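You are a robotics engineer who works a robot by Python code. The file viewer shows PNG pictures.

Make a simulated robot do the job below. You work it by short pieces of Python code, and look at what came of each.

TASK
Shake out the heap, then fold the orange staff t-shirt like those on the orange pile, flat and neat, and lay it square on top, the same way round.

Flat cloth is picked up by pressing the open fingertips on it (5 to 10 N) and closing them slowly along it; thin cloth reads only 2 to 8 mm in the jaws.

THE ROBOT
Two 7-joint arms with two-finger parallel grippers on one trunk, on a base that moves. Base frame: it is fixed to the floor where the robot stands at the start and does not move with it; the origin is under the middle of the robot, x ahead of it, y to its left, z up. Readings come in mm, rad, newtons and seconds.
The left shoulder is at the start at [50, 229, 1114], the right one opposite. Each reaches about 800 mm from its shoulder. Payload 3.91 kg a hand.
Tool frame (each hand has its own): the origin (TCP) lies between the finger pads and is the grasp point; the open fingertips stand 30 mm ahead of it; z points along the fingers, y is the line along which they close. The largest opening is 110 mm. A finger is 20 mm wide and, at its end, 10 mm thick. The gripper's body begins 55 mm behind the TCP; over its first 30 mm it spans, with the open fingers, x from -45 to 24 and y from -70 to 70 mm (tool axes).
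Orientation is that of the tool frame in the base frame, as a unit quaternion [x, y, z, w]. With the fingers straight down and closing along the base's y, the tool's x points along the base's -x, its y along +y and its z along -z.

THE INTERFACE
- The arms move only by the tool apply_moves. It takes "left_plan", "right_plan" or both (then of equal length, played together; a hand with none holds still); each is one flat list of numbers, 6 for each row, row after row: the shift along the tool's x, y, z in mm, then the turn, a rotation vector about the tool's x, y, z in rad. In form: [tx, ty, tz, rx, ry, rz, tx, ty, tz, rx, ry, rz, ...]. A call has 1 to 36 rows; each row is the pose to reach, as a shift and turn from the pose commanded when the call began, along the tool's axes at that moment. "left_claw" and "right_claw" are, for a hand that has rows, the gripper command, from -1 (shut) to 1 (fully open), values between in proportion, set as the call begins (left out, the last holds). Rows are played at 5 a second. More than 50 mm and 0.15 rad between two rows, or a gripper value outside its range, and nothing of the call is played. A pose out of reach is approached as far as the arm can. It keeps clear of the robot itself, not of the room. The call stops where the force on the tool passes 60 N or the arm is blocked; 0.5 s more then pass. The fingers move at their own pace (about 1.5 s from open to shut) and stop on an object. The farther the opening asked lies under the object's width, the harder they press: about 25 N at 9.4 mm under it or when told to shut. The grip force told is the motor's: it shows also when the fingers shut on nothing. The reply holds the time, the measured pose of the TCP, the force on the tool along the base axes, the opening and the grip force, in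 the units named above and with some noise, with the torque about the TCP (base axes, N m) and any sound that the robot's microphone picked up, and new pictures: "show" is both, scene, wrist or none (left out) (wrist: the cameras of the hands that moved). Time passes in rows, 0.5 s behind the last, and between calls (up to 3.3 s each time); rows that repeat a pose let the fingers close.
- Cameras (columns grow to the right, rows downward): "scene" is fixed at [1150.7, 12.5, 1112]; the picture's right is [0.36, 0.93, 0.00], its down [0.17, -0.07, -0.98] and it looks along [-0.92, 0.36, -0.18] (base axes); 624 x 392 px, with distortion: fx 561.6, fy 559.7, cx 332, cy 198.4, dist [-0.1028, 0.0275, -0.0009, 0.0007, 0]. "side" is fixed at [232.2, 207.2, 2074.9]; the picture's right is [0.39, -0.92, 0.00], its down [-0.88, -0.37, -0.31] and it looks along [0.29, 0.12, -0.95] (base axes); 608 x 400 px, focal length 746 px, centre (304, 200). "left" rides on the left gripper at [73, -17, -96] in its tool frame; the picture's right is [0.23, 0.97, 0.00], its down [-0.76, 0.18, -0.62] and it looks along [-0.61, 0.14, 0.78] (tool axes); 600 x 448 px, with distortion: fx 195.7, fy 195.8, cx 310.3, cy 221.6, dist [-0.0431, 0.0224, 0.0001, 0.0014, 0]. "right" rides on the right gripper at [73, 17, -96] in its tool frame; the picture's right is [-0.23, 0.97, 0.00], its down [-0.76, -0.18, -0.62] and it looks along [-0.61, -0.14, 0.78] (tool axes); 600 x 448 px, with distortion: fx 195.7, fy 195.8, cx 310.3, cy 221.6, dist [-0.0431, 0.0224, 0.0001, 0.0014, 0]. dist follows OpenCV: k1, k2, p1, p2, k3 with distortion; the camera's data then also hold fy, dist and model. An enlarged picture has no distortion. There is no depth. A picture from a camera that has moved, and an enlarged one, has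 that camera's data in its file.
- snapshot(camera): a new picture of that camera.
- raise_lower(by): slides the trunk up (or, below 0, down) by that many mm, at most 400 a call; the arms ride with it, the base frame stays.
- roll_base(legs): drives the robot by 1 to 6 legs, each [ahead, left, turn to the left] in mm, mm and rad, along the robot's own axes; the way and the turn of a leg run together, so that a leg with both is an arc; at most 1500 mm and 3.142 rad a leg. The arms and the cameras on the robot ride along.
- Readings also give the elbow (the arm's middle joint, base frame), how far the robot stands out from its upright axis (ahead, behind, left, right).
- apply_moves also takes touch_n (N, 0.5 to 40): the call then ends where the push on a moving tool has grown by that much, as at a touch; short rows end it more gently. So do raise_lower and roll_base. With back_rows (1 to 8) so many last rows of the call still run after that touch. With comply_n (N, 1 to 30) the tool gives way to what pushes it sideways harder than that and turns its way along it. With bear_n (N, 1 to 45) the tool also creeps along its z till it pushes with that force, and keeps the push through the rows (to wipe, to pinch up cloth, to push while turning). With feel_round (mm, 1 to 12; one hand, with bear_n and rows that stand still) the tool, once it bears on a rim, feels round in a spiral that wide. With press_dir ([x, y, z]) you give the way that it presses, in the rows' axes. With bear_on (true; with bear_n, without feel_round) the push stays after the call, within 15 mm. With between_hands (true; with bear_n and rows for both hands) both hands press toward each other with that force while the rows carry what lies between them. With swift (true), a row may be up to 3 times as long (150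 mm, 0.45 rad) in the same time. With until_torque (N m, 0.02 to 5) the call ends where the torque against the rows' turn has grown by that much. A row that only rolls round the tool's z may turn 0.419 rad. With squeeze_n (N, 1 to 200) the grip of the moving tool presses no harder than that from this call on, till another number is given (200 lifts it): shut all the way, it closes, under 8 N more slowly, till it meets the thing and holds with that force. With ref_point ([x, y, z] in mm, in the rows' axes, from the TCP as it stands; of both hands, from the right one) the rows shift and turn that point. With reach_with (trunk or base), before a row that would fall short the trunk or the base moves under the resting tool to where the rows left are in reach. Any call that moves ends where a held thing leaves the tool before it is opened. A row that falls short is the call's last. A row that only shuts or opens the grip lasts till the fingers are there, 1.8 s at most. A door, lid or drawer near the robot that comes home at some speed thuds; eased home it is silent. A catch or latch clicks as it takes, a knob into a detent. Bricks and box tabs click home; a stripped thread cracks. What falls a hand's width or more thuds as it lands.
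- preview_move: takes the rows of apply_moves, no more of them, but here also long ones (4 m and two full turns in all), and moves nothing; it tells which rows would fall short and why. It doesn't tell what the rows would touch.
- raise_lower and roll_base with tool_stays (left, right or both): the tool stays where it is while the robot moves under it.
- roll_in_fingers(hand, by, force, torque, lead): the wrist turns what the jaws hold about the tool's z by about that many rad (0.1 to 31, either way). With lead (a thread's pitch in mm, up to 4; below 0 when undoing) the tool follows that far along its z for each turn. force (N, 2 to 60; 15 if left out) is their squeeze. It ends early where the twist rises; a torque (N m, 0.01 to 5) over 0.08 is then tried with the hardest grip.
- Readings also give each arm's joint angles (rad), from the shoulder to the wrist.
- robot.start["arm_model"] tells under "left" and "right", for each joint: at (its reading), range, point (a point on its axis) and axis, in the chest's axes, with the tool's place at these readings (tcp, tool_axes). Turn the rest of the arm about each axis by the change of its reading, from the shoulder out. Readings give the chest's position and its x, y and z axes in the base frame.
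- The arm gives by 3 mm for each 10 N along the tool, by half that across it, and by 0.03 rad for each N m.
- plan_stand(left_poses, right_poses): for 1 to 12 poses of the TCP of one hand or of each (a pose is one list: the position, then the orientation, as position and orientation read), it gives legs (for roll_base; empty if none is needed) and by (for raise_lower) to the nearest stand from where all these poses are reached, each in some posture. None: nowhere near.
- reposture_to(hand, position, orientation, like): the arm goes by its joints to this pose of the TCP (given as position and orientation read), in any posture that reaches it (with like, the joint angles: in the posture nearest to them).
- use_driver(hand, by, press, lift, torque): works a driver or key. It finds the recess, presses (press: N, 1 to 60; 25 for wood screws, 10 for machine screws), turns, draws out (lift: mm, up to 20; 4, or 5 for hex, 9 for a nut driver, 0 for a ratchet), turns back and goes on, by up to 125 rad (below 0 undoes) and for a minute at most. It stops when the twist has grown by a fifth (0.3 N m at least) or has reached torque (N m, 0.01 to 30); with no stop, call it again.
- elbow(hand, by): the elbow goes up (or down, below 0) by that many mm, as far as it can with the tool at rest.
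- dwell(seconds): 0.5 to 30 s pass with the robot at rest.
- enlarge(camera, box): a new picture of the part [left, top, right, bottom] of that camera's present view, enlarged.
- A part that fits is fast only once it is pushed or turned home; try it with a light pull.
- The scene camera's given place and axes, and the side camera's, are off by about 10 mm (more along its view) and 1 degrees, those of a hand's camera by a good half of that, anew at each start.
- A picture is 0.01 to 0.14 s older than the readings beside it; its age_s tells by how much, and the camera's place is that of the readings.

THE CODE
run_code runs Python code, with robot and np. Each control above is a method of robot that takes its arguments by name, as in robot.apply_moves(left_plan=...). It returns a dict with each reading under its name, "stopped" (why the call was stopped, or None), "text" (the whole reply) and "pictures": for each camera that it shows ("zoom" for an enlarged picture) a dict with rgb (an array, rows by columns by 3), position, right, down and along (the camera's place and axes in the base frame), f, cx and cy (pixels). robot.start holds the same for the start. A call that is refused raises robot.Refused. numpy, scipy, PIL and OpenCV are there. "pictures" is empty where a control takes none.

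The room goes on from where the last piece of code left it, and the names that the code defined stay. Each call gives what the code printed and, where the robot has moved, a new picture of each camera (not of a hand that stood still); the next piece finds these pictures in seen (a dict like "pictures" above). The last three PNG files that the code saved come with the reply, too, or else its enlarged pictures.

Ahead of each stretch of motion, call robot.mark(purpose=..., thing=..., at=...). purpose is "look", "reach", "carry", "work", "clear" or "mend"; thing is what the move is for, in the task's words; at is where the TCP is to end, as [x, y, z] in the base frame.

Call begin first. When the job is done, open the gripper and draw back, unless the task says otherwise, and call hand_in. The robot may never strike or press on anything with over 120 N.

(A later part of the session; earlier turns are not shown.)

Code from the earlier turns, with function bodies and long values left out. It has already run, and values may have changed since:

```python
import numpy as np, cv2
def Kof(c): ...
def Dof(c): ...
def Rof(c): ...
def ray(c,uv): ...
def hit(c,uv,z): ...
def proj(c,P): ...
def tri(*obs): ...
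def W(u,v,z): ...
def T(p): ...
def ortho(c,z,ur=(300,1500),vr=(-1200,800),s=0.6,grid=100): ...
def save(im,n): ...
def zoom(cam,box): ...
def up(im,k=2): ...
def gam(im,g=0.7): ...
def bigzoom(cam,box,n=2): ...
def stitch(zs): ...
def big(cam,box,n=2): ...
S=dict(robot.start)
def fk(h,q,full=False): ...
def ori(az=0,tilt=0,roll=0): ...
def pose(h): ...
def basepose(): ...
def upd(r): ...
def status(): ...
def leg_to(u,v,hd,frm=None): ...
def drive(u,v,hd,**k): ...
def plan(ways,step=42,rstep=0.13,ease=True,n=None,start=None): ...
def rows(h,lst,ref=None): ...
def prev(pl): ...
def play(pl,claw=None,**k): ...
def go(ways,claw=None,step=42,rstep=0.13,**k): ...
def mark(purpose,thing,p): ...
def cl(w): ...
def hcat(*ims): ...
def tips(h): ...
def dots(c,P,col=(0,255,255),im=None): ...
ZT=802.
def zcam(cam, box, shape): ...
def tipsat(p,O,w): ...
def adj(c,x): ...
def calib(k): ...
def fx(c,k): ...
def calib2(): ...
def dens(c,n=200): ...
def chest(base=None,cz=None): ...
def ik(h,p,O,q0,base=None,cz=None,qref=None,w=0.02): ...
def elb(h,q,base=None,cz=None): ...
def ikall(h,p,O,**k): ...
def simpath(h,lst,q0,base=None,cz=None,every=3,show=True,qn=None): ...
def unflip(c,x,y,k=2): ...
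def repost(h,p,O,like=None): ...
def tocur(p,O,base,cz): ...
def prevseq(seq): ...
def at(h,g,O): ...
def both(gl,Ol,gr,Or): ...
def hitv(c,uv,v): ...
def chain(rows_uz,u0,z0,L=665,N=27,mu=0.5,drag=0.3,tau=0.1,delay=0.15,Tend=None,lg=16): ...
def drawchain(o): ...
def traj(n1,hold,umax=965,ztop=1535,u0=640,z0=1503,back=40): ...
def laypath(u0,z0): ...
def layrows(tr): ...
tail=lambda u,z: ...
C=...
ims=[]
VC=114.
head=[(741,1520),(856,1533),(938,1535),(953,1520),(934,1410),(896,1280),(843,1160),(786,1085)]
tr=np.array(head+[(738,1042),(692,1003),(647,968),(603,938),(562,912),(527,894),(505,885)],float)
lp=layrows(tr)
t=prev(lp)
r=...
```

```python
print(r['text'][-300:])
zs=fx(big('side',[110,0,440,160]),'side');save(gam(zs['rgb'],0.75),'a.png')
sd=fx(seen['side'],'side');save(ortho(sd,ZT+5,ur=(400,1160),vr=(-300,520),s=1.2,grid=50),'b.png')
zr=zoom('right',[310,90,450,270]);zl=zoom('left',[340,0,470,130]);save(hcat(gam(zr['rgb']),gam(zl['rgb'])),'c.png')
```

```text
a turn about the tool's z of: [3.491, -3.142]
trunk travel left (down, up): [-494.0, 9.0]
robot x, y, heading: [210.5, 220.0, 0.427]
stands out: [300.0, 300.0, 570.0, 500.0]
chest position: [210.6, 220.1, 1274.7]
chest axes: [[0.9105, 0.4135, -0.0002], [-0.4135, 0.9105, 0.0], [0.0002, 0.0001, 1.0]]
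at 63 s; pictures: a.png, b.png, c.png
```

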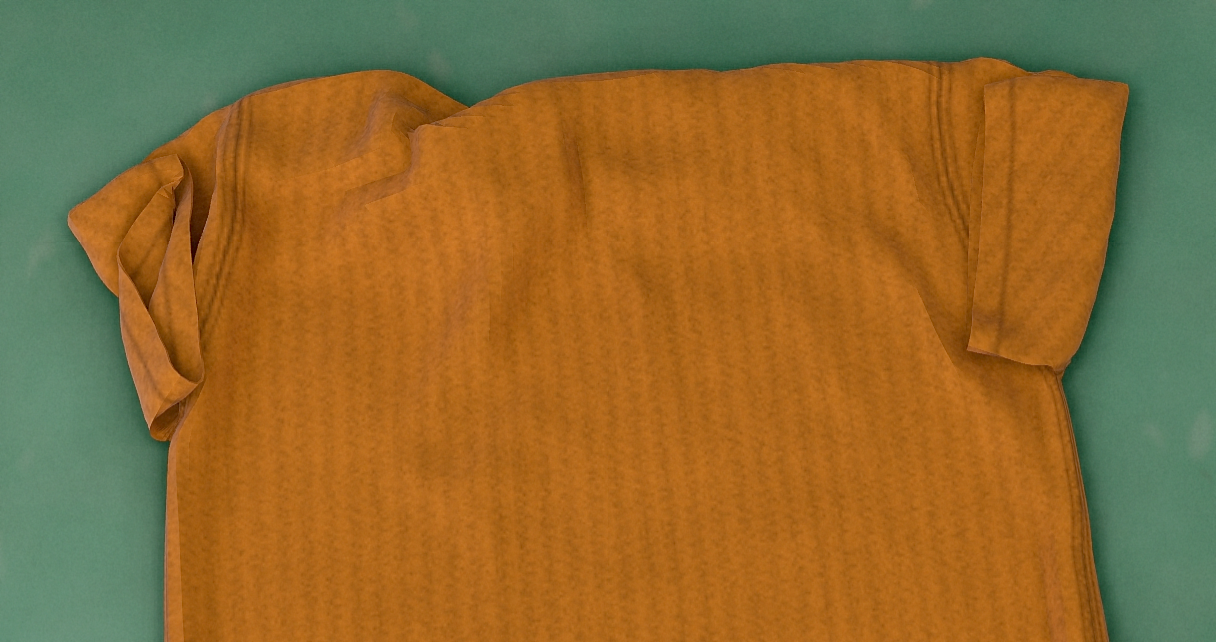

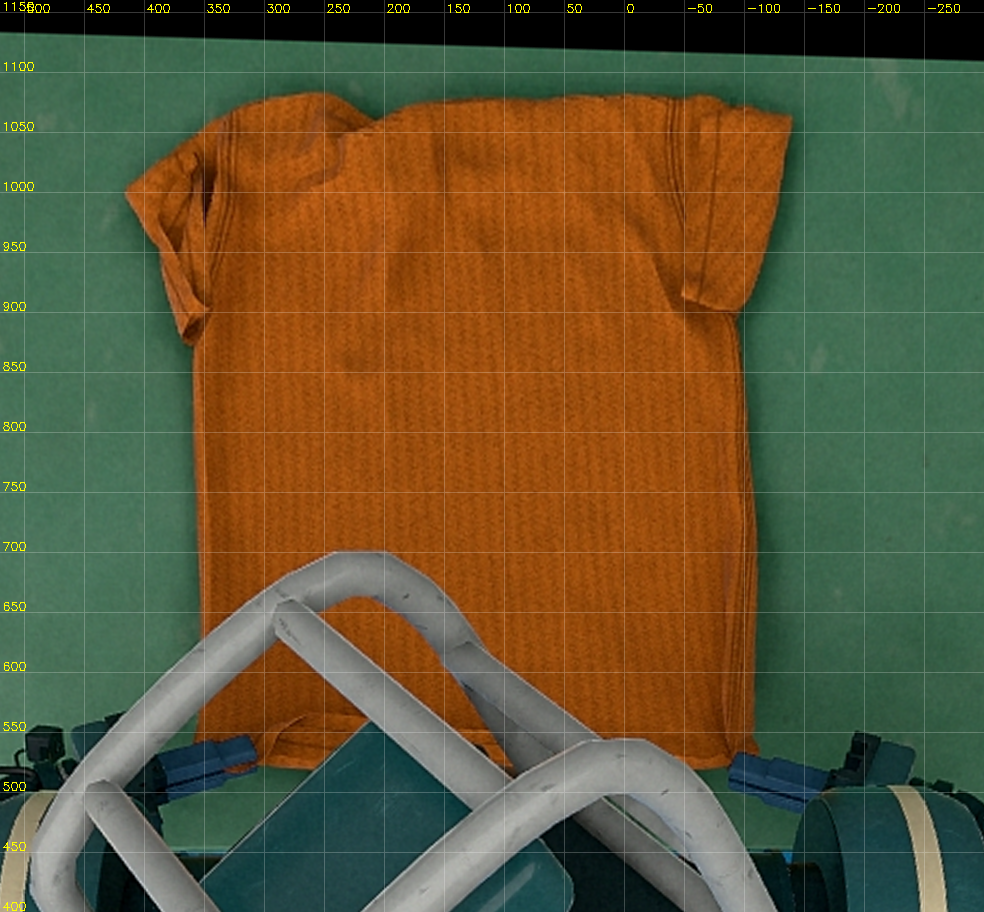

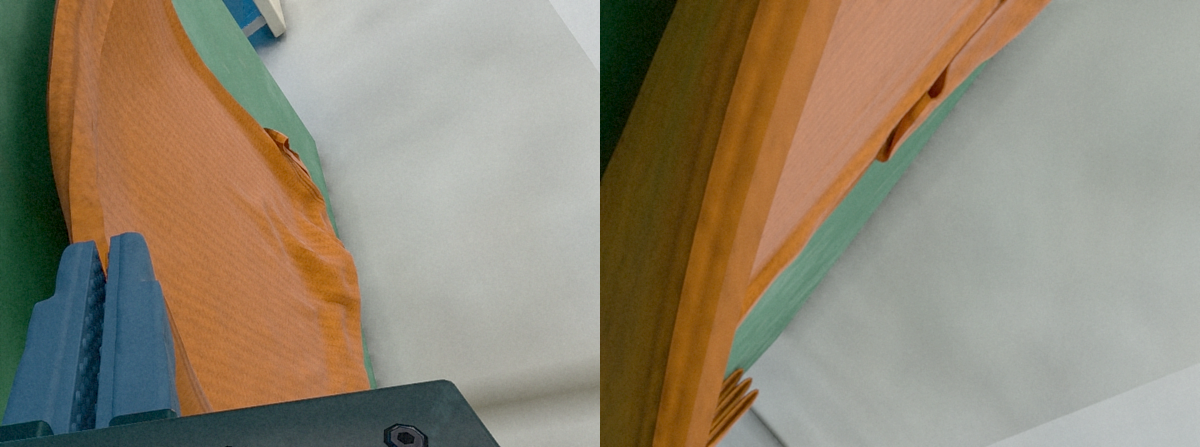

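```python
e=both((440,VC+199,864),ori(-75,68,76),(440,VC-199,864),ori(75,68,100))
pl=plan({h:[e[h]] for h in e},step=18);t=prev(pl);print(t)
if 'every row' in t:
    r=play(pl);status()
    zs=fx(big('side',[110,0,440,160]),'side');save(gam(zs['rgb'],0.75),'a.png')
```

```text
every row is in reach
left [436.4 326.8 869.4] z [ 0.24 -0.89 -0.38] y [ 0.33 -0.29  0.9 ] F [-0.4 -0.8 -0.5] w 3.0 gf 19.5 q [-0.9   1.07 -0.23  1.96 -0.62  0.66 -0.55] elb [ 225.  613. 1164.]
right [ 429.3 -104.9  872.9] z [ 0.24  0.89 -0.38] y [0.26 0.31 0.91] F [ 0.3  0.2 -0.3] w 3.5 gf 25.1 q [-0.98  0.69  0.1   1.97  2.04 -0.97 -0.29] elb [ 147. -315. 1126.]
base [2.826e+02 1.134e+02 1.000e-01] chest z 1274.7 stopped None t 65.0
at 66 s; pictures: scene, right, left, side, a.png
```

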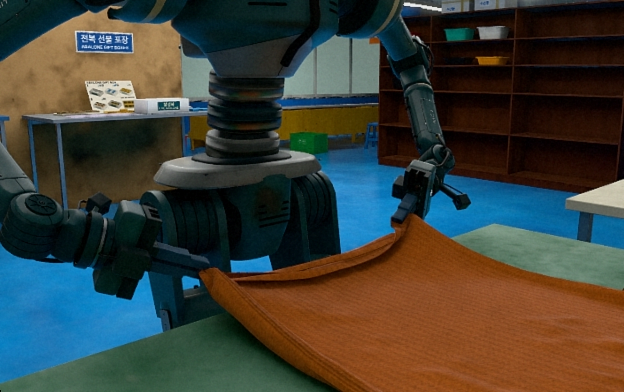

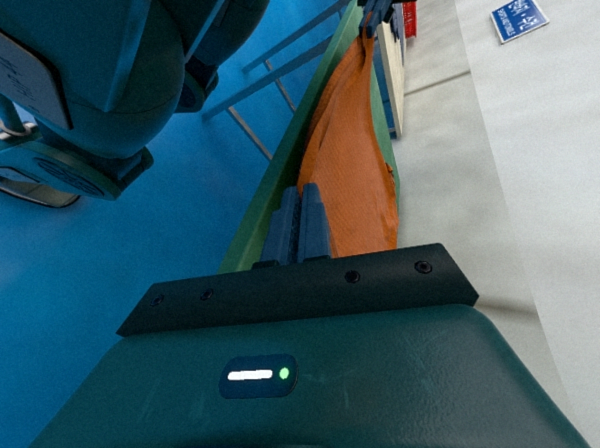

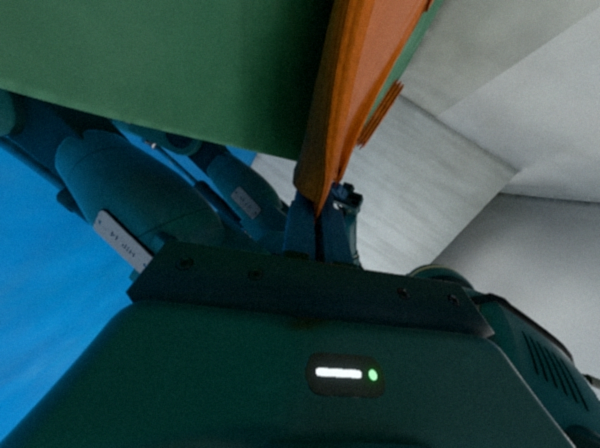

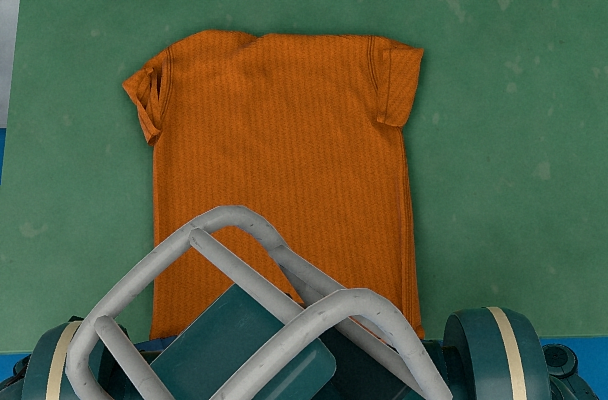

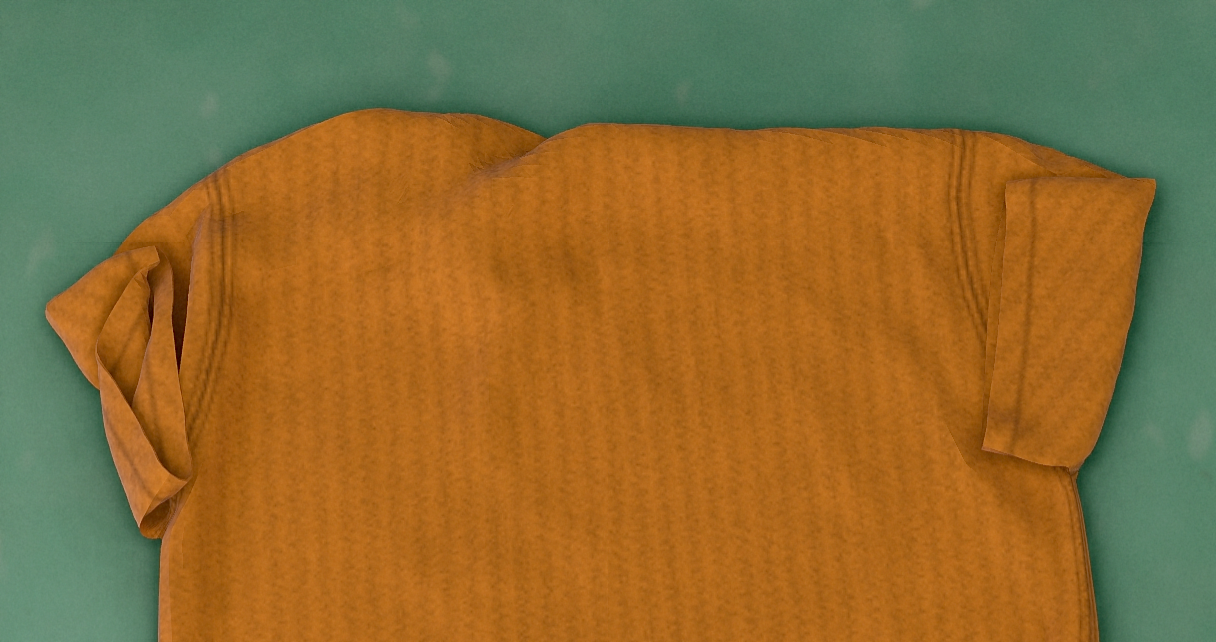

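```python
mark('mend','roll out the tucked collar of the t-shirt',(361,327,869))
r=drive(207,113.4,0.1);status()
zs=fx(big('side',[110,0,440,160]),'side');save(gam(zs['rgb'],0.75),'a.png')
```

```text
left [359.  326.9 869.5] z [ 0.24 -0.89 -0.38] y [ 0.33 -0.29  0.9 ] F [-0.7 -0.7 -0.6] w 3.0 gf 20.5 q [-0.9   1.07 -0.23  1.96 -0.62  0.66 -0.55] elb [ 148.  612. 1164.]
right [ 353.1 -105.1  873.1] z [ 0.24  0.89 -0.38] y [0.26 0.32 0.91] F [ 0.1  0.  -0.4] w 3.5 gf 24.7 q [-0.98  0.69  0.11  1.97  2.04 -0.97 -0.29] elb [  71. -316. 1126.]
base [2.057e+02 1.125e+02 1.000e-01] chest z 1274.8 stopped None t 67.2
at 68 s; pictures: scene, right, left, side, a.png
```

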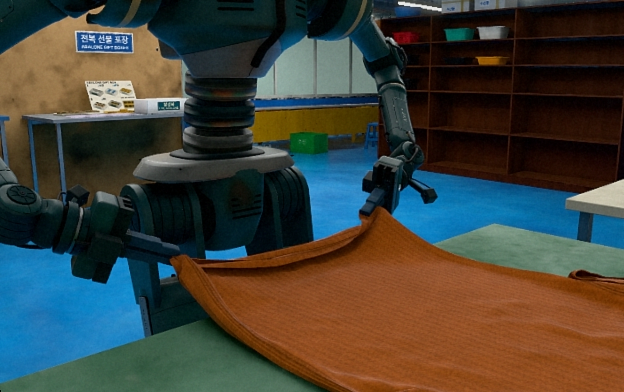

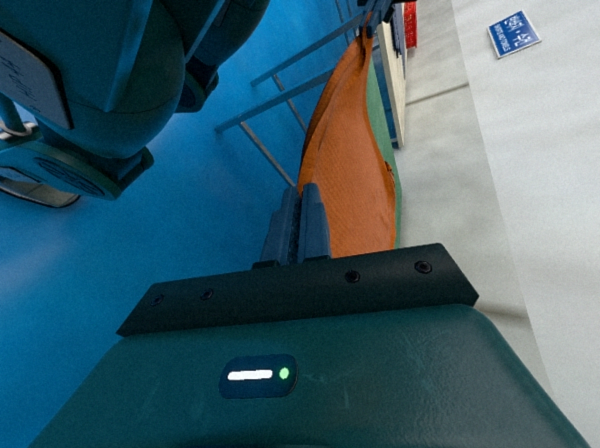

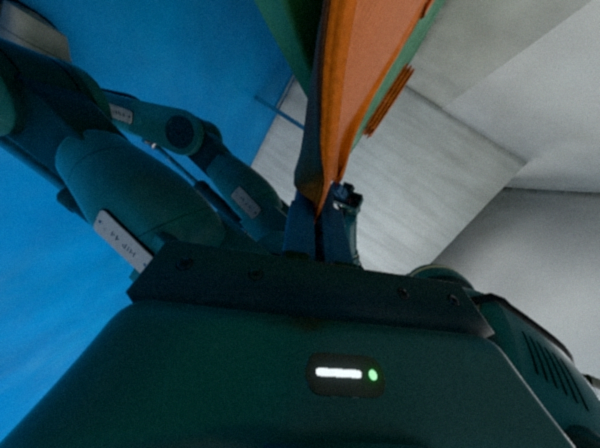

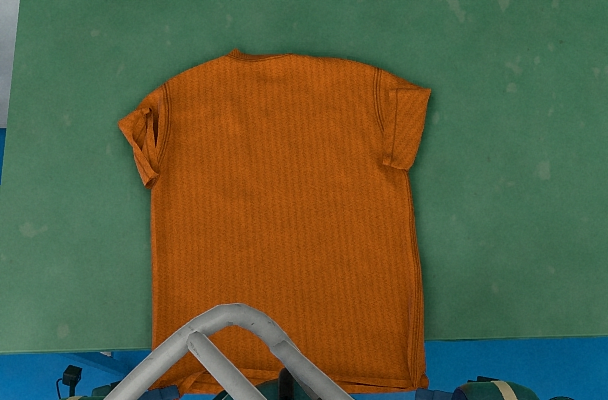

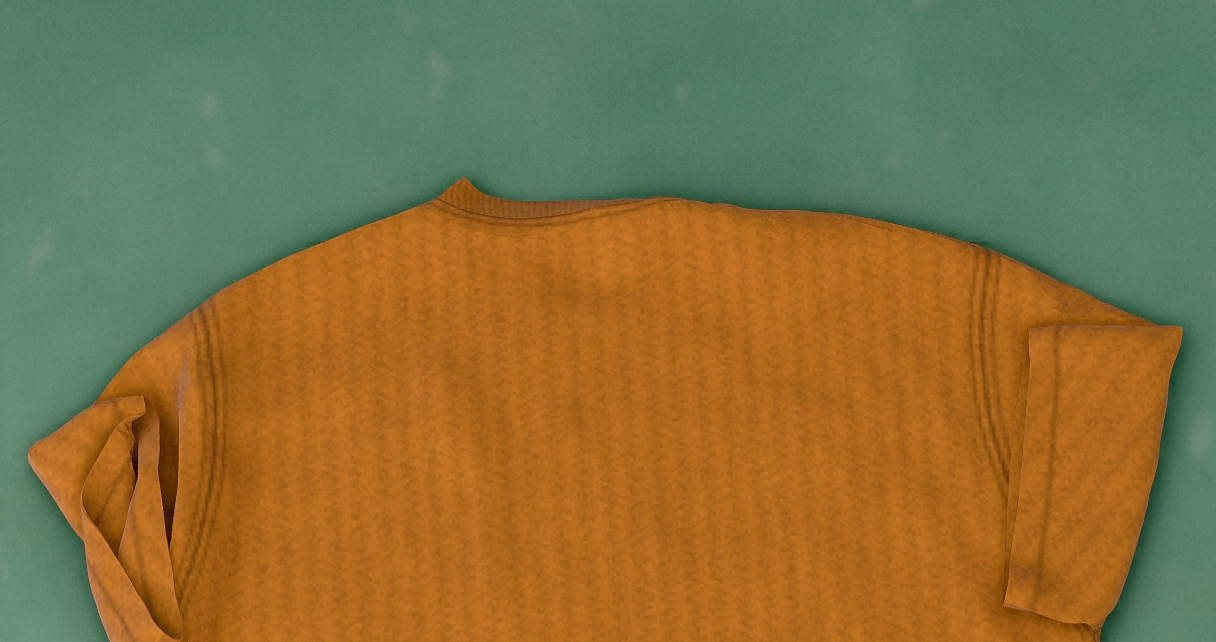

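```python
sd=fx(big('side',[90,20,460,400],2),'side');save(ortho(sd,ZT+6,ur=(340,1100),vr=(-250,500),s=1.3,grid=50),'b.png')
print(T(hit(zs,[(465,180),(205,305),(985,248),(1182,327),(1030,327),(1005,603),(30,455),(145,398)],ZT+6)).round())
```

```text
[[1015.  209.  808.]
 [ 947.  342.  808.]
 [ 968.  -60.  808.]
 [ 920. -158.  808.]
 [ 922.  -80.  808.]
 [ 772.  -58.  808.]
 [ 866.  428.  808.]
 [ 895.  371.  808.]]
at 68 s; pictures: b.png
```

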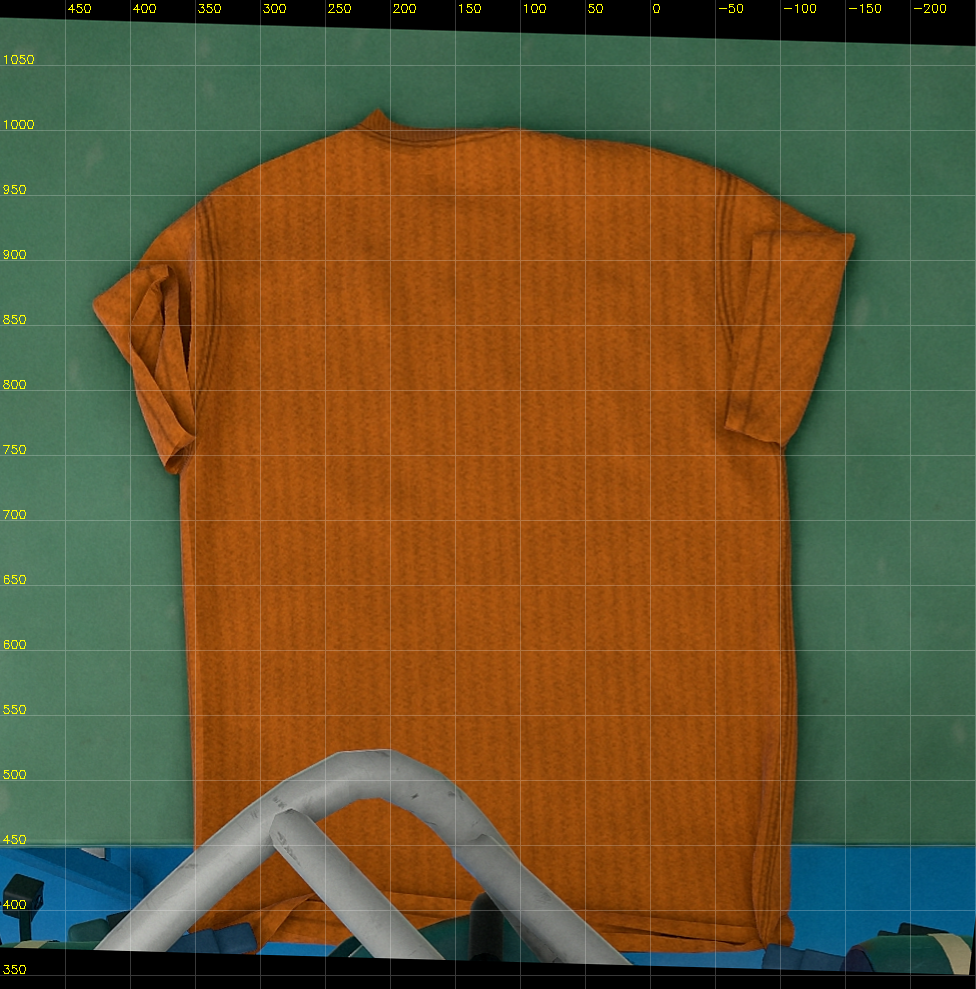

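```python
mark('mend','roll out the tucked collar of the t-shirt',(303,-105,873))
r=drive(170,121,-3.4);status()
zs=fx(big('side',[110,30,440,190]),'side');save(gam(zs['rgb'],0.75),'a.png')
```

```text
left [334.9 326.1 869.5] z [ 0.19 -0.91 -0.38] y [ 0.31 -0.31  0.9 ] F [-0.9 -1.  -0.4] w 3.0 gf 20.1 q [-0.9   1.07 -0.23  1.96 -0.62  0.66 -0.55] elb [ 141.  623. 1164.]
right [ 303.7 -105.1  873.2] z [ 0.29  0.88 -0.38] y [0.28 0.3  0.91] F [ 0.1  0.2 -0.2] w 3.5 gf 24.8 q [-0.98  0.69  0.11  1.97  2.04 -0.97 -0.29] elb [   9. -299. 1126.]
base [170.3 120.7  -3.4] chest z 1274.8 stopped None t 68.8
at 69 s; pictures: scene, right, left, side, a.png
```

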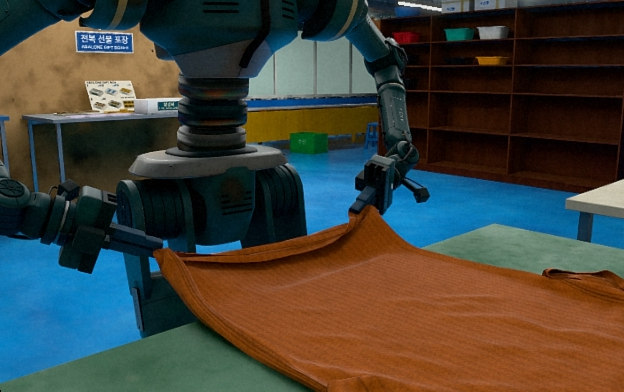

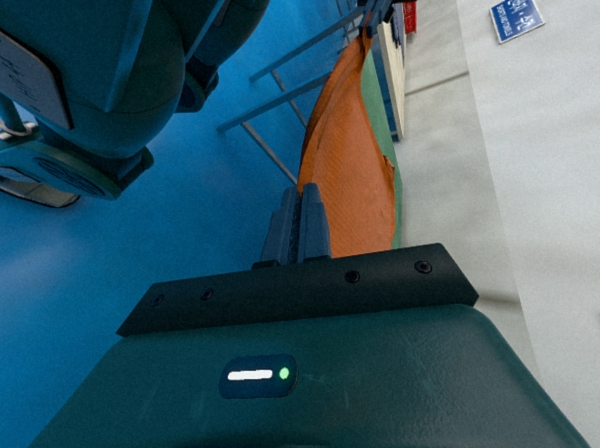

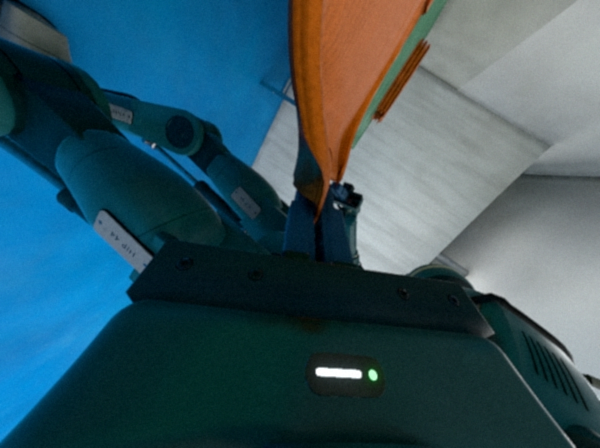

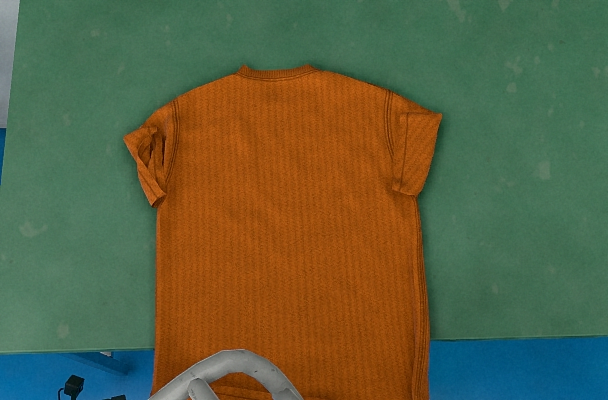

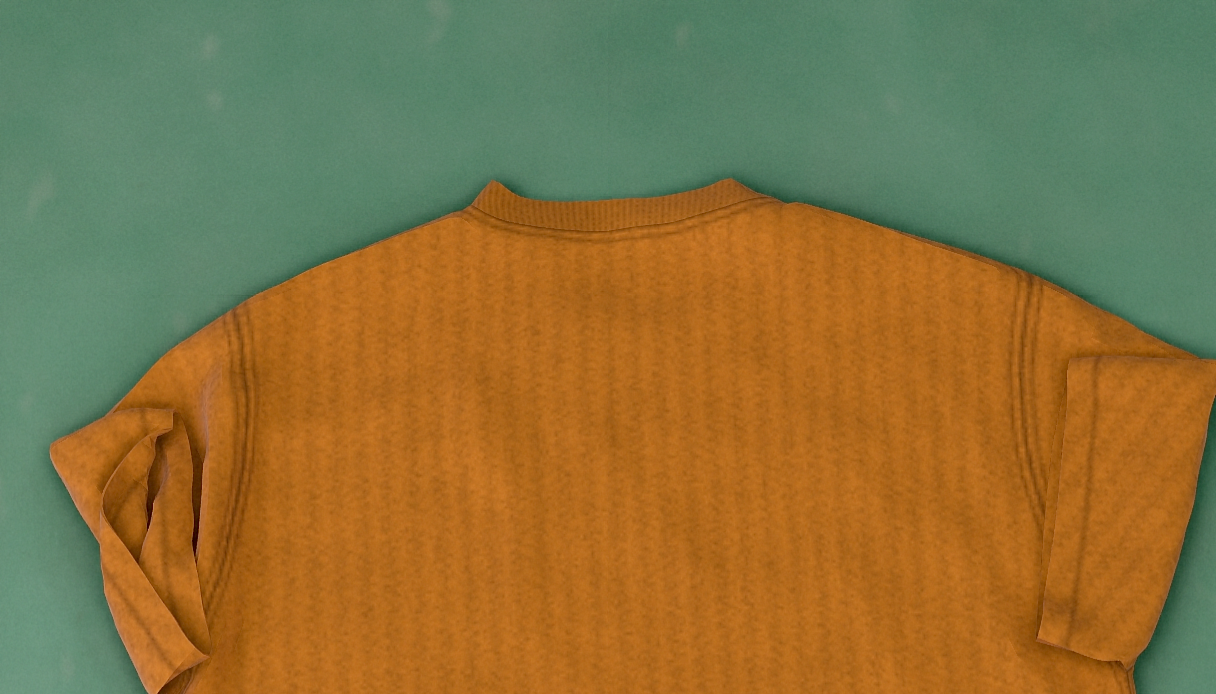

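```python
sd=fx(big('side',[90,20,460,400],2),'side');save(ortho(sd,ZT+6,ur=(400,1050),vr=(-220,480),s=1.4,grid=50),'b.png')
print(T(hit(zs,[(494,181),(729,179),(235,308),(1030,270),(300,272),(960,247)],ZT+6)).round().tolist())
B0=basepose();B=(290,128,0);CZ=1114
def tipat(t,O): return (np.array(t,float)-30*O[:,2],O)
for roll_l,roll_r in((0,0),(180,180)):
    seq=[(B0,1274,both((360,312,785),ori(-78,75,85),(345,-84,785),ori(72,75,92))),
         (B0,1274,{'left':((365,410,800),ori(-75,72,85)),'right':((345,-190,800),ori(70,72,92))}),
         (B0,1274,{'left':((440,420,1000),ori(-40,55,40+roll_l/2)),'right':((430,-190,1000),ori(40,55,45+roll_r/2))}),
         (B0,1274,{'left':((600,330,1120),ori(-10,40,roll_l*0.95)),'right':((600,-110,1120),ori(10,40,roll_r*0.95))}),
         (B,CZ,{'left':tipat((915,298,810),ori(0,36,roll_l)),'right':tipat((920,-42,810),ori(0,36,roll_r))}),
         (B,CZ,{'left':tipat((1020,298,810),ori(0,36,roll_l)),'right':tipat((1025,-42,810),ori(0,36,roll_r))})]
    print(roll_l,prevseq(seq))
    qq={h:np.array(S[h+'_joint angles']) for h in('left','right')};last={h:pose(h) for h in qq}
    for b,cz,d in seq:
        for h in d:
            tgt=tocur(*d[h],b,cz);l=plan({h:[tgt]},start={h:last[h]})[h];qq[h],w=simpath(h,l,qq[h],show=False);last[h]=tgt
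            print('  ',h[0],np.round(d[h][0]),qq[h].round(2),round(w,1))
```

```text
[[980.0, 194.0, 808.0], [978.0, 72.0, 808.0], [912.0, 326.0, 808.0], [921.0, -80.0, 808.0], [931.0, 293.0, 808.0], [935.0, -45.0, 808.0]]
0 left hand would fall short: row 4, 5, 6 (row 4: joint 4 at its end (1 is at the shoulder); short by 177.0 mm and 0.942 rad; another posture of the arm reaches the last pose; with reach_with the robot looks for a place from which the rows are in reach)
   l [357. 326. 789.] [-0.55  0.8  -0.4   1.51 -0.68  0.97 -0.78] 0.0
   r [ 333. -104.  791.] [-0.63  0.51 -0.02  1.52  2.04 -1.22 -0.61] 0.0
   l [365 410 800] [-0.63  0.92 -0.28  1.43 -0.55  1.07 -0.82] 0.0
   r [ 345 -190  800] [-0.6   0.6   0.12  1.41  2.08 -1.34 -0.59] 0.0
   l [ 440  420 1000] [-1.09  0.54  0.68  2.41 -1.57  0.79  1.5 ] 0.1
   r [ 430 -190 1000] [-0.84  0.52  0.6   2.38  1.49 -1.01 -0.12] 0.0
   l [ 600  330 1120] [ 0.28  0.04  0.18  2.45 -2.85  2.    2.99] 27.7
   r [ 600 -110 1120] [ 0.52  0.68 -0.36  2.34  0.69 -1.75  0.57] 0.0
   l [897. 298. 834.] [ 0.53  0.04 -0.02  1.52 -2.85  1.4   2.99] 46.6
   r [902. -42. 834.] [ 0.74  0.38 -0.69  1.51  0.37 -1.37  0.62] 0.0
   l [1002.  298.  834.] [ 0.96  0.03 -0.11  0.79 -2.85  1.12  2.99] 45.5
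   r [1007.  -42.  834.] [ 1.03  0.17 -0.7   0.84  0.43 -1.1   0.42] 0.0
180 left hand would fall short: row 4, 5 (row 4: joint 4 at its end (1 is at the shoulder); short by 174.0 mm and 0.471 rad; another posture of the arm reaches the last pose; with reach_with the robot looks for a place from which the rows are in reach)
right hand would fall short: row 4 (row 4: joint 4 at its end (1 is at the shoulder); short by 137.0 mm and 0.663 rad; another posture of the arm reaches the last pose; with reach_with the robot looks for a place from which the rows are in reach)
   l [357. 326. 789.] [-0.55  0.8  -0.4   1.51 -0.68  0.97 -0.78] 0.0
   r [ 333. -104.  791.] [-0.63  0.51 -0.02  1.52  2.04 -1.22 -0.61] 0.0
   l [365 410 800] [-0.63  0.92 -0.28  1.43 -0.55  1.07 -0.82] 0.0
   r [ 345 -190  800] [-0.6   0.6   0.12  1.41  2.08 -1.34 -0.59] 0.0
   l [ 440  420 1000] [-1.09  0.54  0.68  2.41 -1.57  0.8  -0.07] 0.1
   r [ 430 -190 1000] [-0.95  0.65  0.59  2.38  1.54 -0.85  1.46] 0.0
   l [ 600  330 1120] [ 0.43  0.76 -0.27  2.44 -2.46  1.78  0.82] 19.9
   r [ 600 -110 1120] [ 0.38  0.12 -0.03  2.35  0.28 -2.    2.99] 7.1
   l [897. 298. 834.] [ 0.85  0.49 -0.89  1.53 -2.65  1.32  0.76] 0.0
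   r [902. -42. 834.] [ 0.56 -0.33  0.18  1.51 -0.31 -1.39  2.99] 0.0
   l [1002.  298.  834.] [ 1.13  0.28 -1.05  0.89 -2.47  1.04  0.58] 0.0
   r [1007.  -42.  834.] [ 0.98 -0.32  0.5   0.84 -0.5  -1.08  2.99] 0.0
at 69 s; pictures: scene, side, b.png
```

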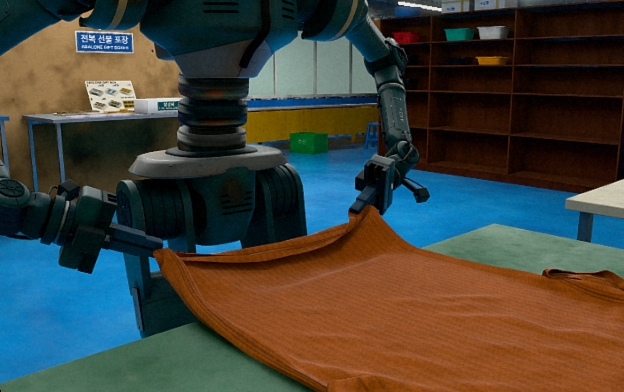

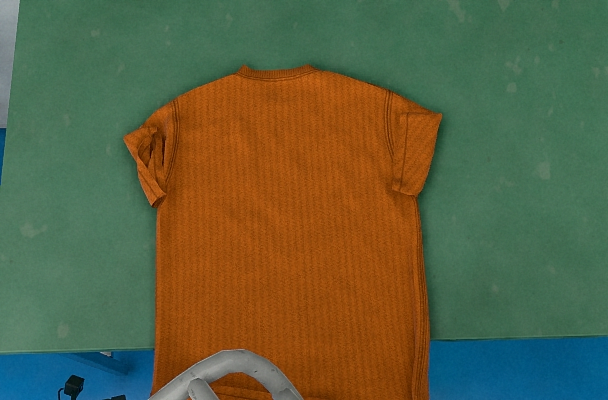

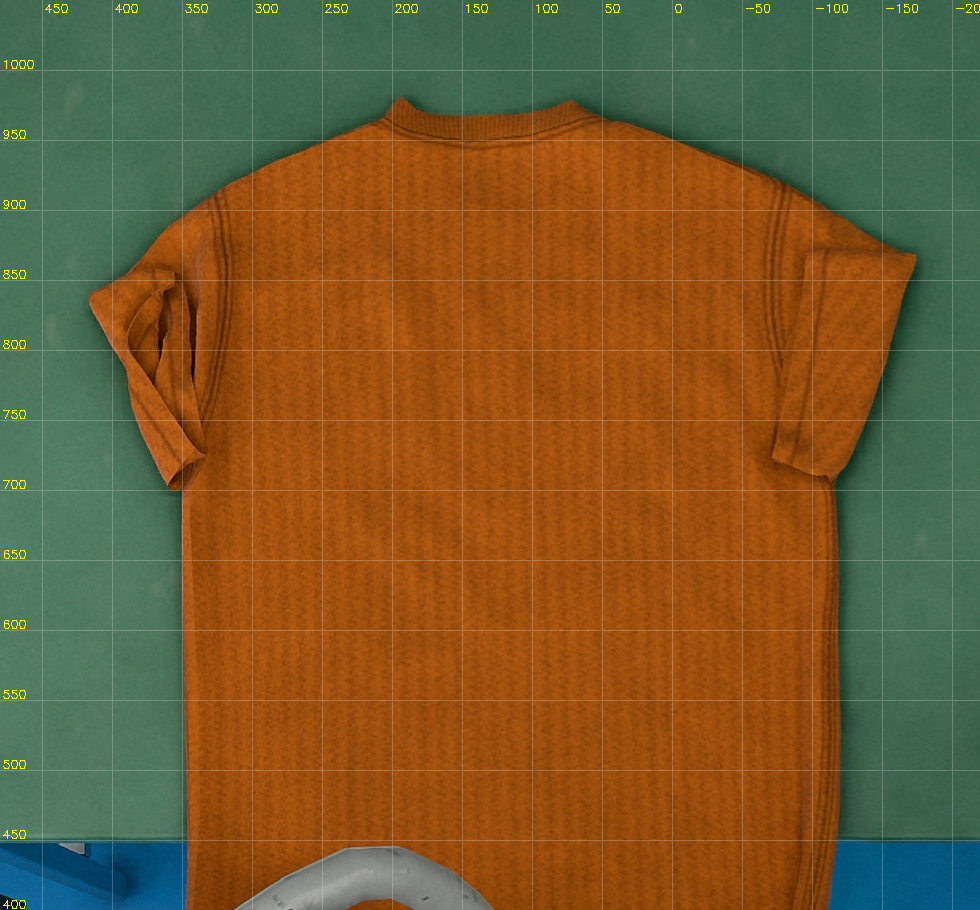

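```python
e=both((362,314,790),ori(-78,75,85),(348,-84,790),ori(72,75,92))
pl1=plan({h:[e[h]] for h in e},step=30)
w2={'left':[((362,400,792),ori(-75,74,86)),((420,450,930),ori(-48,58,120)),((560,380,1040),ori(-20,42,160)),((700,305,1075),ori(-5,36,180))],
    'right':[((335,-175,795),ori(70,74,90)),((400,-225,930),ori(45,58,60)),((540,-140,1040),ori(20,42,20)),((680,-60,1075),ori(0,36,0))]}
pl2=plan(w2,start=e)
t=prev({h:pl1[h]+pl2[h] for h in e});print(t)
if 'every row' in t:
    mark('clear','the hem of the t-shirt',e['left'][0])
    r=play(pl1)
    r=play({h:[pose(h)]*2 for h in e},claw={'left':cl(30),'right':cl(30)})
    mark('reach','the shoulders of the t-shirt',(900,292,835))
    r=play(plan(w2));status()
```

```text
every row is in reach
left [ 699.9  303.9 1075.3] z [ 0.58 -0.05 -0.81] y [-0.09 -1.    0.  ] F [-0.6 -0.5 -0.3] w 30.0 gf 0.0 q [ 0.71  0.68 -0.64  2.01 -2.54  1.61  0.74] elb [ 418.  522. 1097.]
right [ 680.7  -59.  1075. ] z [ 0.59 -0.   -0.81] y [ 0.  1. -0.] F [-0.2 -0.1 -0.5] w 30.5 gf 0.1 q [ 0.71  0.46 -0.65  1.98  0.44 -1.72  0.71] elb [ 396. -248. 1071.]
base [170.1 120.8  -3.4] chest z 1275.0 stopped None t 76.3
at 76 s; pictures: scene, right, left, side
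```

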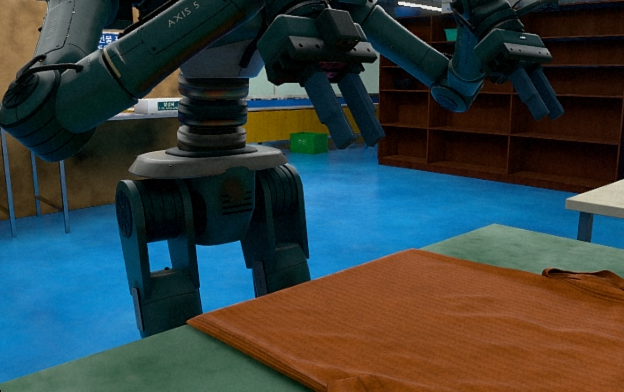

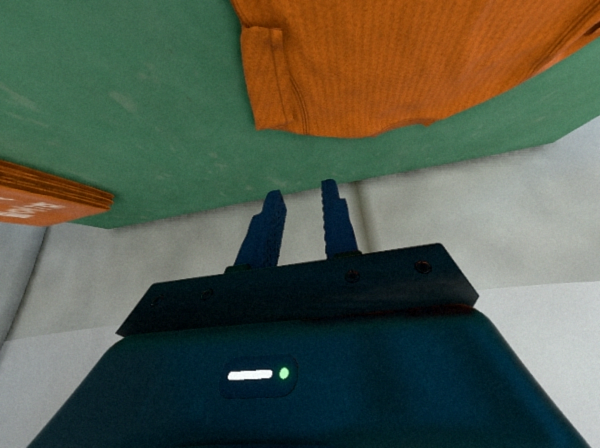

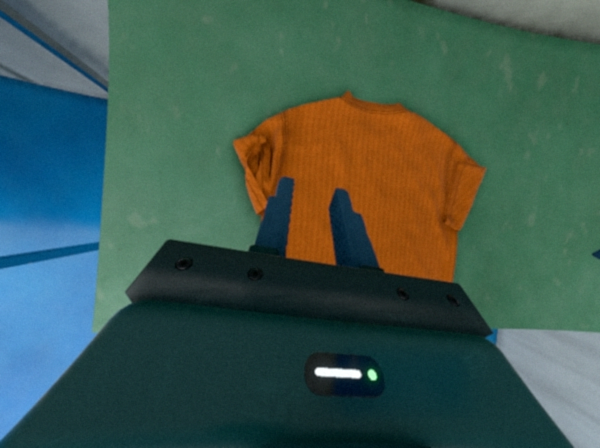

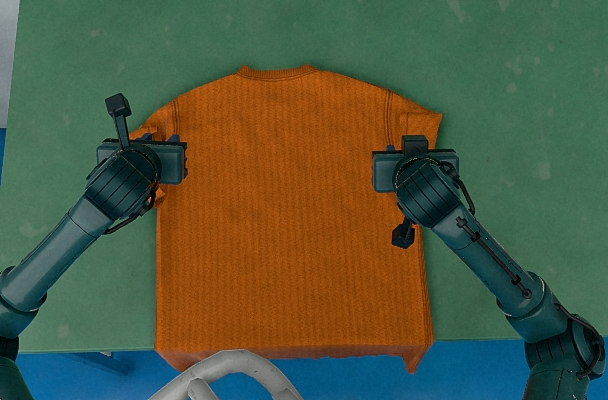

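```python
zp4=zoom('right',[0,145,130,242]);P5=dict(seen)
r=drive(292,124,0)
r=upd(robot.raise_lower(by=-160));status()
TL=np.array([912,292,0.]);TR=np.array([916,-44,0.]);OLs=ori(0,36,180);ORs=ori(0,36,0)
pl=plan({'left':[tipat(TL+[0,0,832],OLs)],'right':[tipat(TR+[0,0,832],ORs)]});t=prev(pl);print(t)
if 'every row' in t:
    r=play(pl);status()
    zs=fx(zoom('side',[120,30,440,180]),'side');save(up(gam(zs['rgb'])),'a.png')
    a=zoom('left',[230,130,400,257]);b=zoom('right',[220,130,390,257]);save(hcat(gam(a['rgb']),gam(b['rgb'])),'b.png')
```

```text
left [809.6 336.5 916.2] z [ 0.59 -0.02 -0.81] y [-0.04 -1.   -0.  ] F [-0.4 -0.6 -0.5] w 30.0 gf 0.0 q [ 0.72  0.68 -0.64  2.01 -2.54  1.61  0.73] elb [516. 540. 938.]
right [810.  -27.4 915.5] z [ 0.59  0.03 -0.81] y [-0.05  1.   -0.  ] F [-0.1 -0.3 -0.7] w 30.5 gf 0.0 q [ 0.72  0.46 -0.65  1.98  0.45 -1.72  0.72] elb [ 537. -232.  911.]
base [291.  124.3  -0.3] chest z 1114.5 stopped None t 80.8
every row is in reach
left [894.8 292.1 855.4] z [ 0.59 -0.   -0.81] y [-0. -1.  0.] F [ 0.1 -0.8 -0.3] w 30.0 gf 0.1 q [ 0.82  0.46 -0.8   1.58 -2.68  1.4   0.72] elb [559. 478. 932.]
right [897.7 -42.9 856.2] z [ 0.58  0.   -0.81] y [-0.  1. -0.] F [-0.  -0.1 -0.1] w 30.5 gf 0.0 q [ 0.77  0.38 -0.68  1.56  0.39 -1.44  0.62] elb [ 554. -209.  915.]
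base [291.  124.3  -0.3] chest z 1114.8 stopped None t 82.8
at 83 s; pictures: scene, right, left, side, a.png, b.png
```

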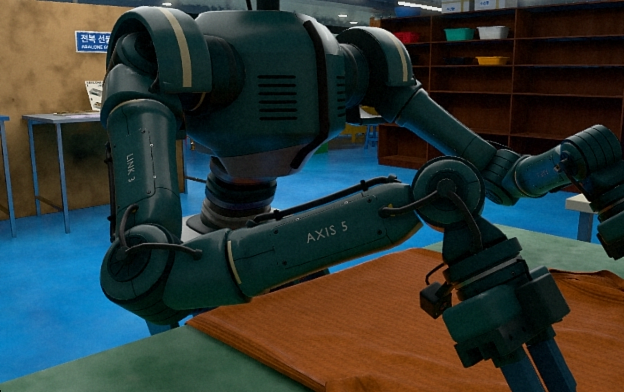

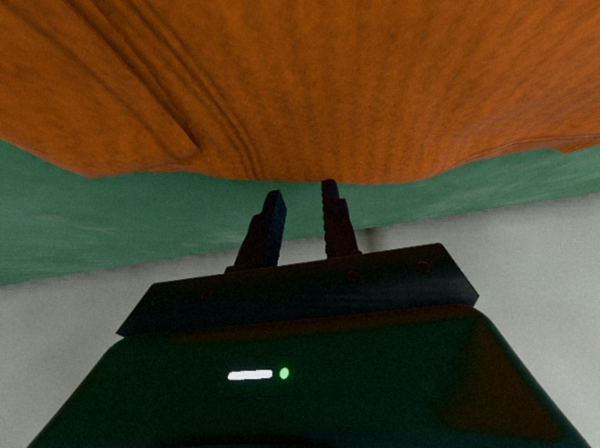

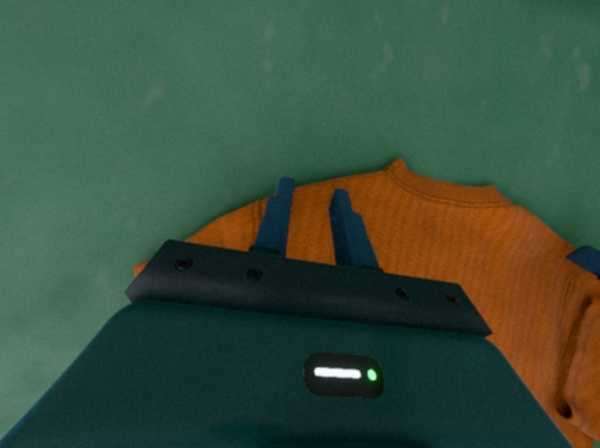

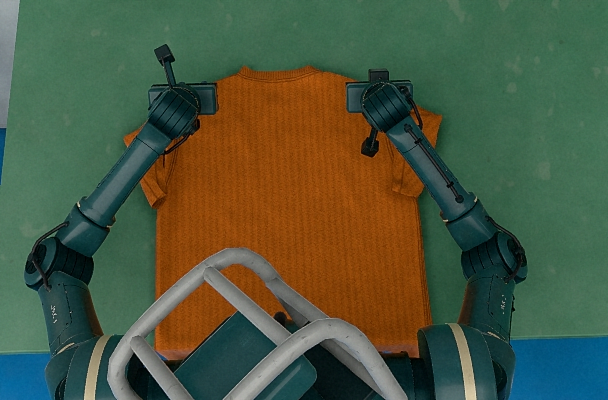

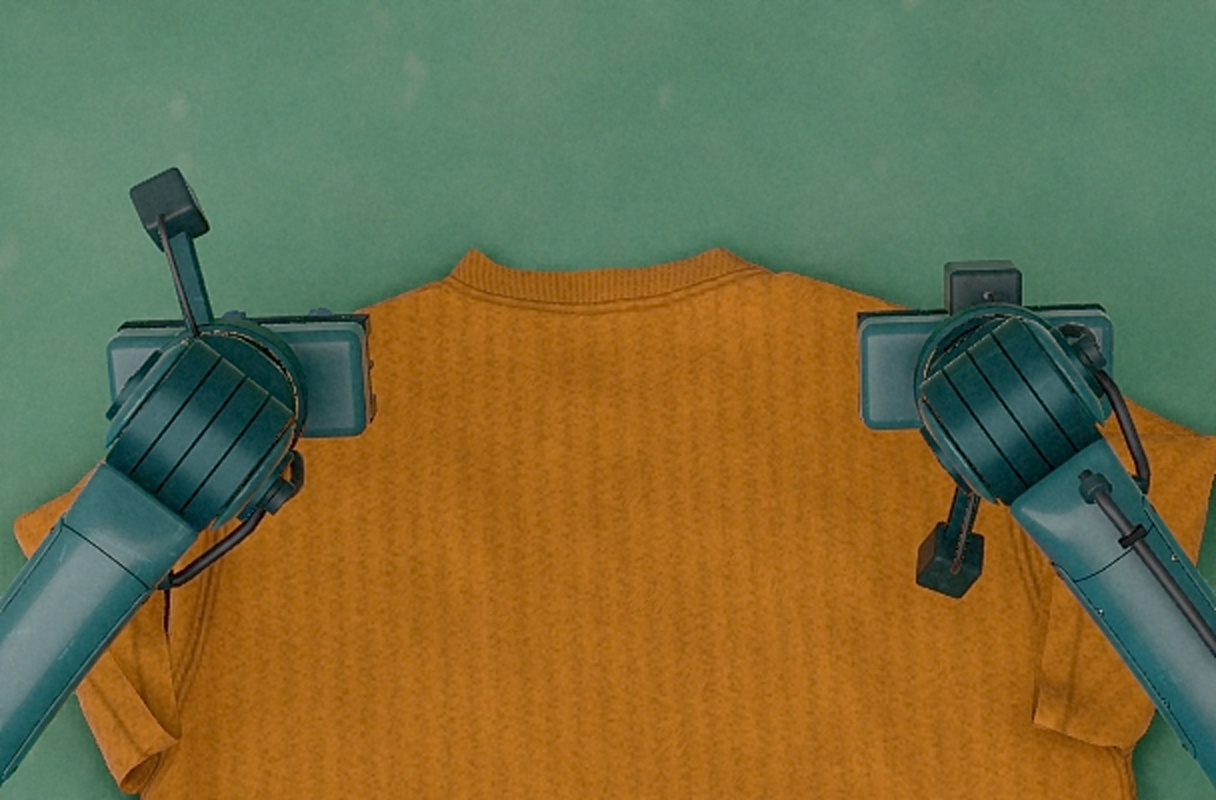

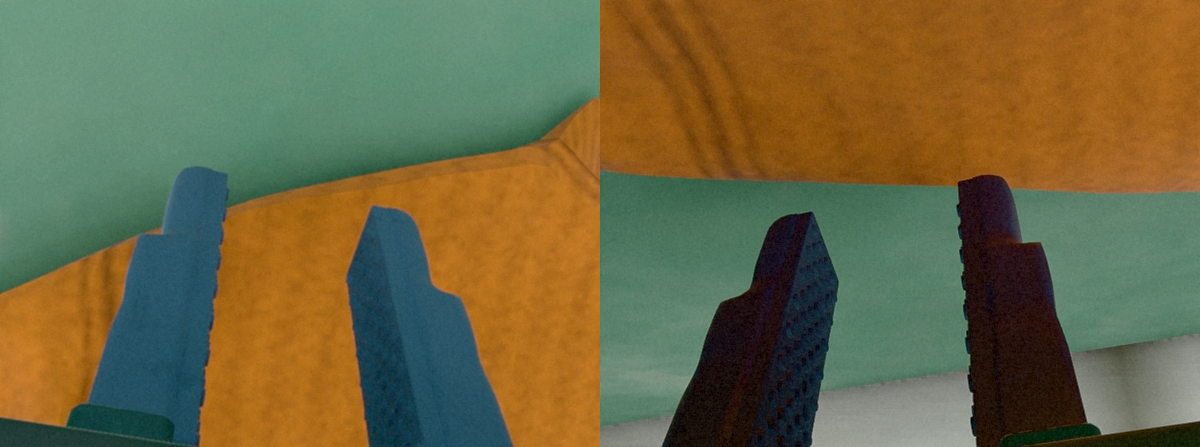

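```python
print('L edge',T(hit(a,[(100,247),(235,205),(400,165),(540,140)],ZT+7)).round().tolist(),'neck',T(hit(seen['left'],[(399,158),(494,187)],ZT+7)).round().tolist())
print('R edge',T(hit(b,[(100,178),(250,183),(400,187)],ZT+7)).round().tolist())
TL=np.array([918,292,0.]);TR=np.array([922,-44,0.])
r=go({'left':[tipat(TL+[0,0,822],OLs)],'right':[tipat(TR+[0,0,822],ORs)]})
r=play(plan({'left':[tipat(TL+[0,0,806],OLs)],'right':[tipat(TR+[0,0,806],ORs)]},step=4,ease=False),touch_n=3);status()
```

```text
L edge [[902.0, 331.0, 809.0], [918.0, 302.0, 809.0], [936.0, 263.0, 809.0], [950.0, 228.0, 809.0]] neck [[963.0, 216.0, 809.0], [959.0, 110.0, 809.0]]
R edge [[915.0, -92.0, 809.0], [932.0, -61.0, 809.0], [951.0, -24.0, 809.0]]
STOP stopped in row 4 (right hand): the force on the tool changed by as much as was asked; the commanded pose now lies on the row's line, as far along as the tool got
left [900.4 292.4 833. ] z [ 0.59 -0.   -0.81] y [-0. -1.  0.] F [-0.1 -0.5 -0.2] w 30.0 gf 0.1 q [ 0.8   0.44 -0.81  1.52 -2.7   1.34  0.71] elb [556. 473. 926.]
right [904.3 -43.7 835.2] z [ 0.59  0.   -0.81] y [0.   1.   0.01] F [-0.2 -0.5  1.4] w 30.5 gf 0.0 q [ 0.75  0.37 -0.68  1.5   0.37 -1.37  0.61] elb [ 551. -205.  910.]
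base [291.  124.3  -0.3] chest z 1114.7 stopped stopped in row 4 (right hand): the force on the tool changed by as much as was asked; the commanded pose now lies on the row's line, as far along as the tool got t 84.9
at 85 s; pictures: scene, right, left, side
```

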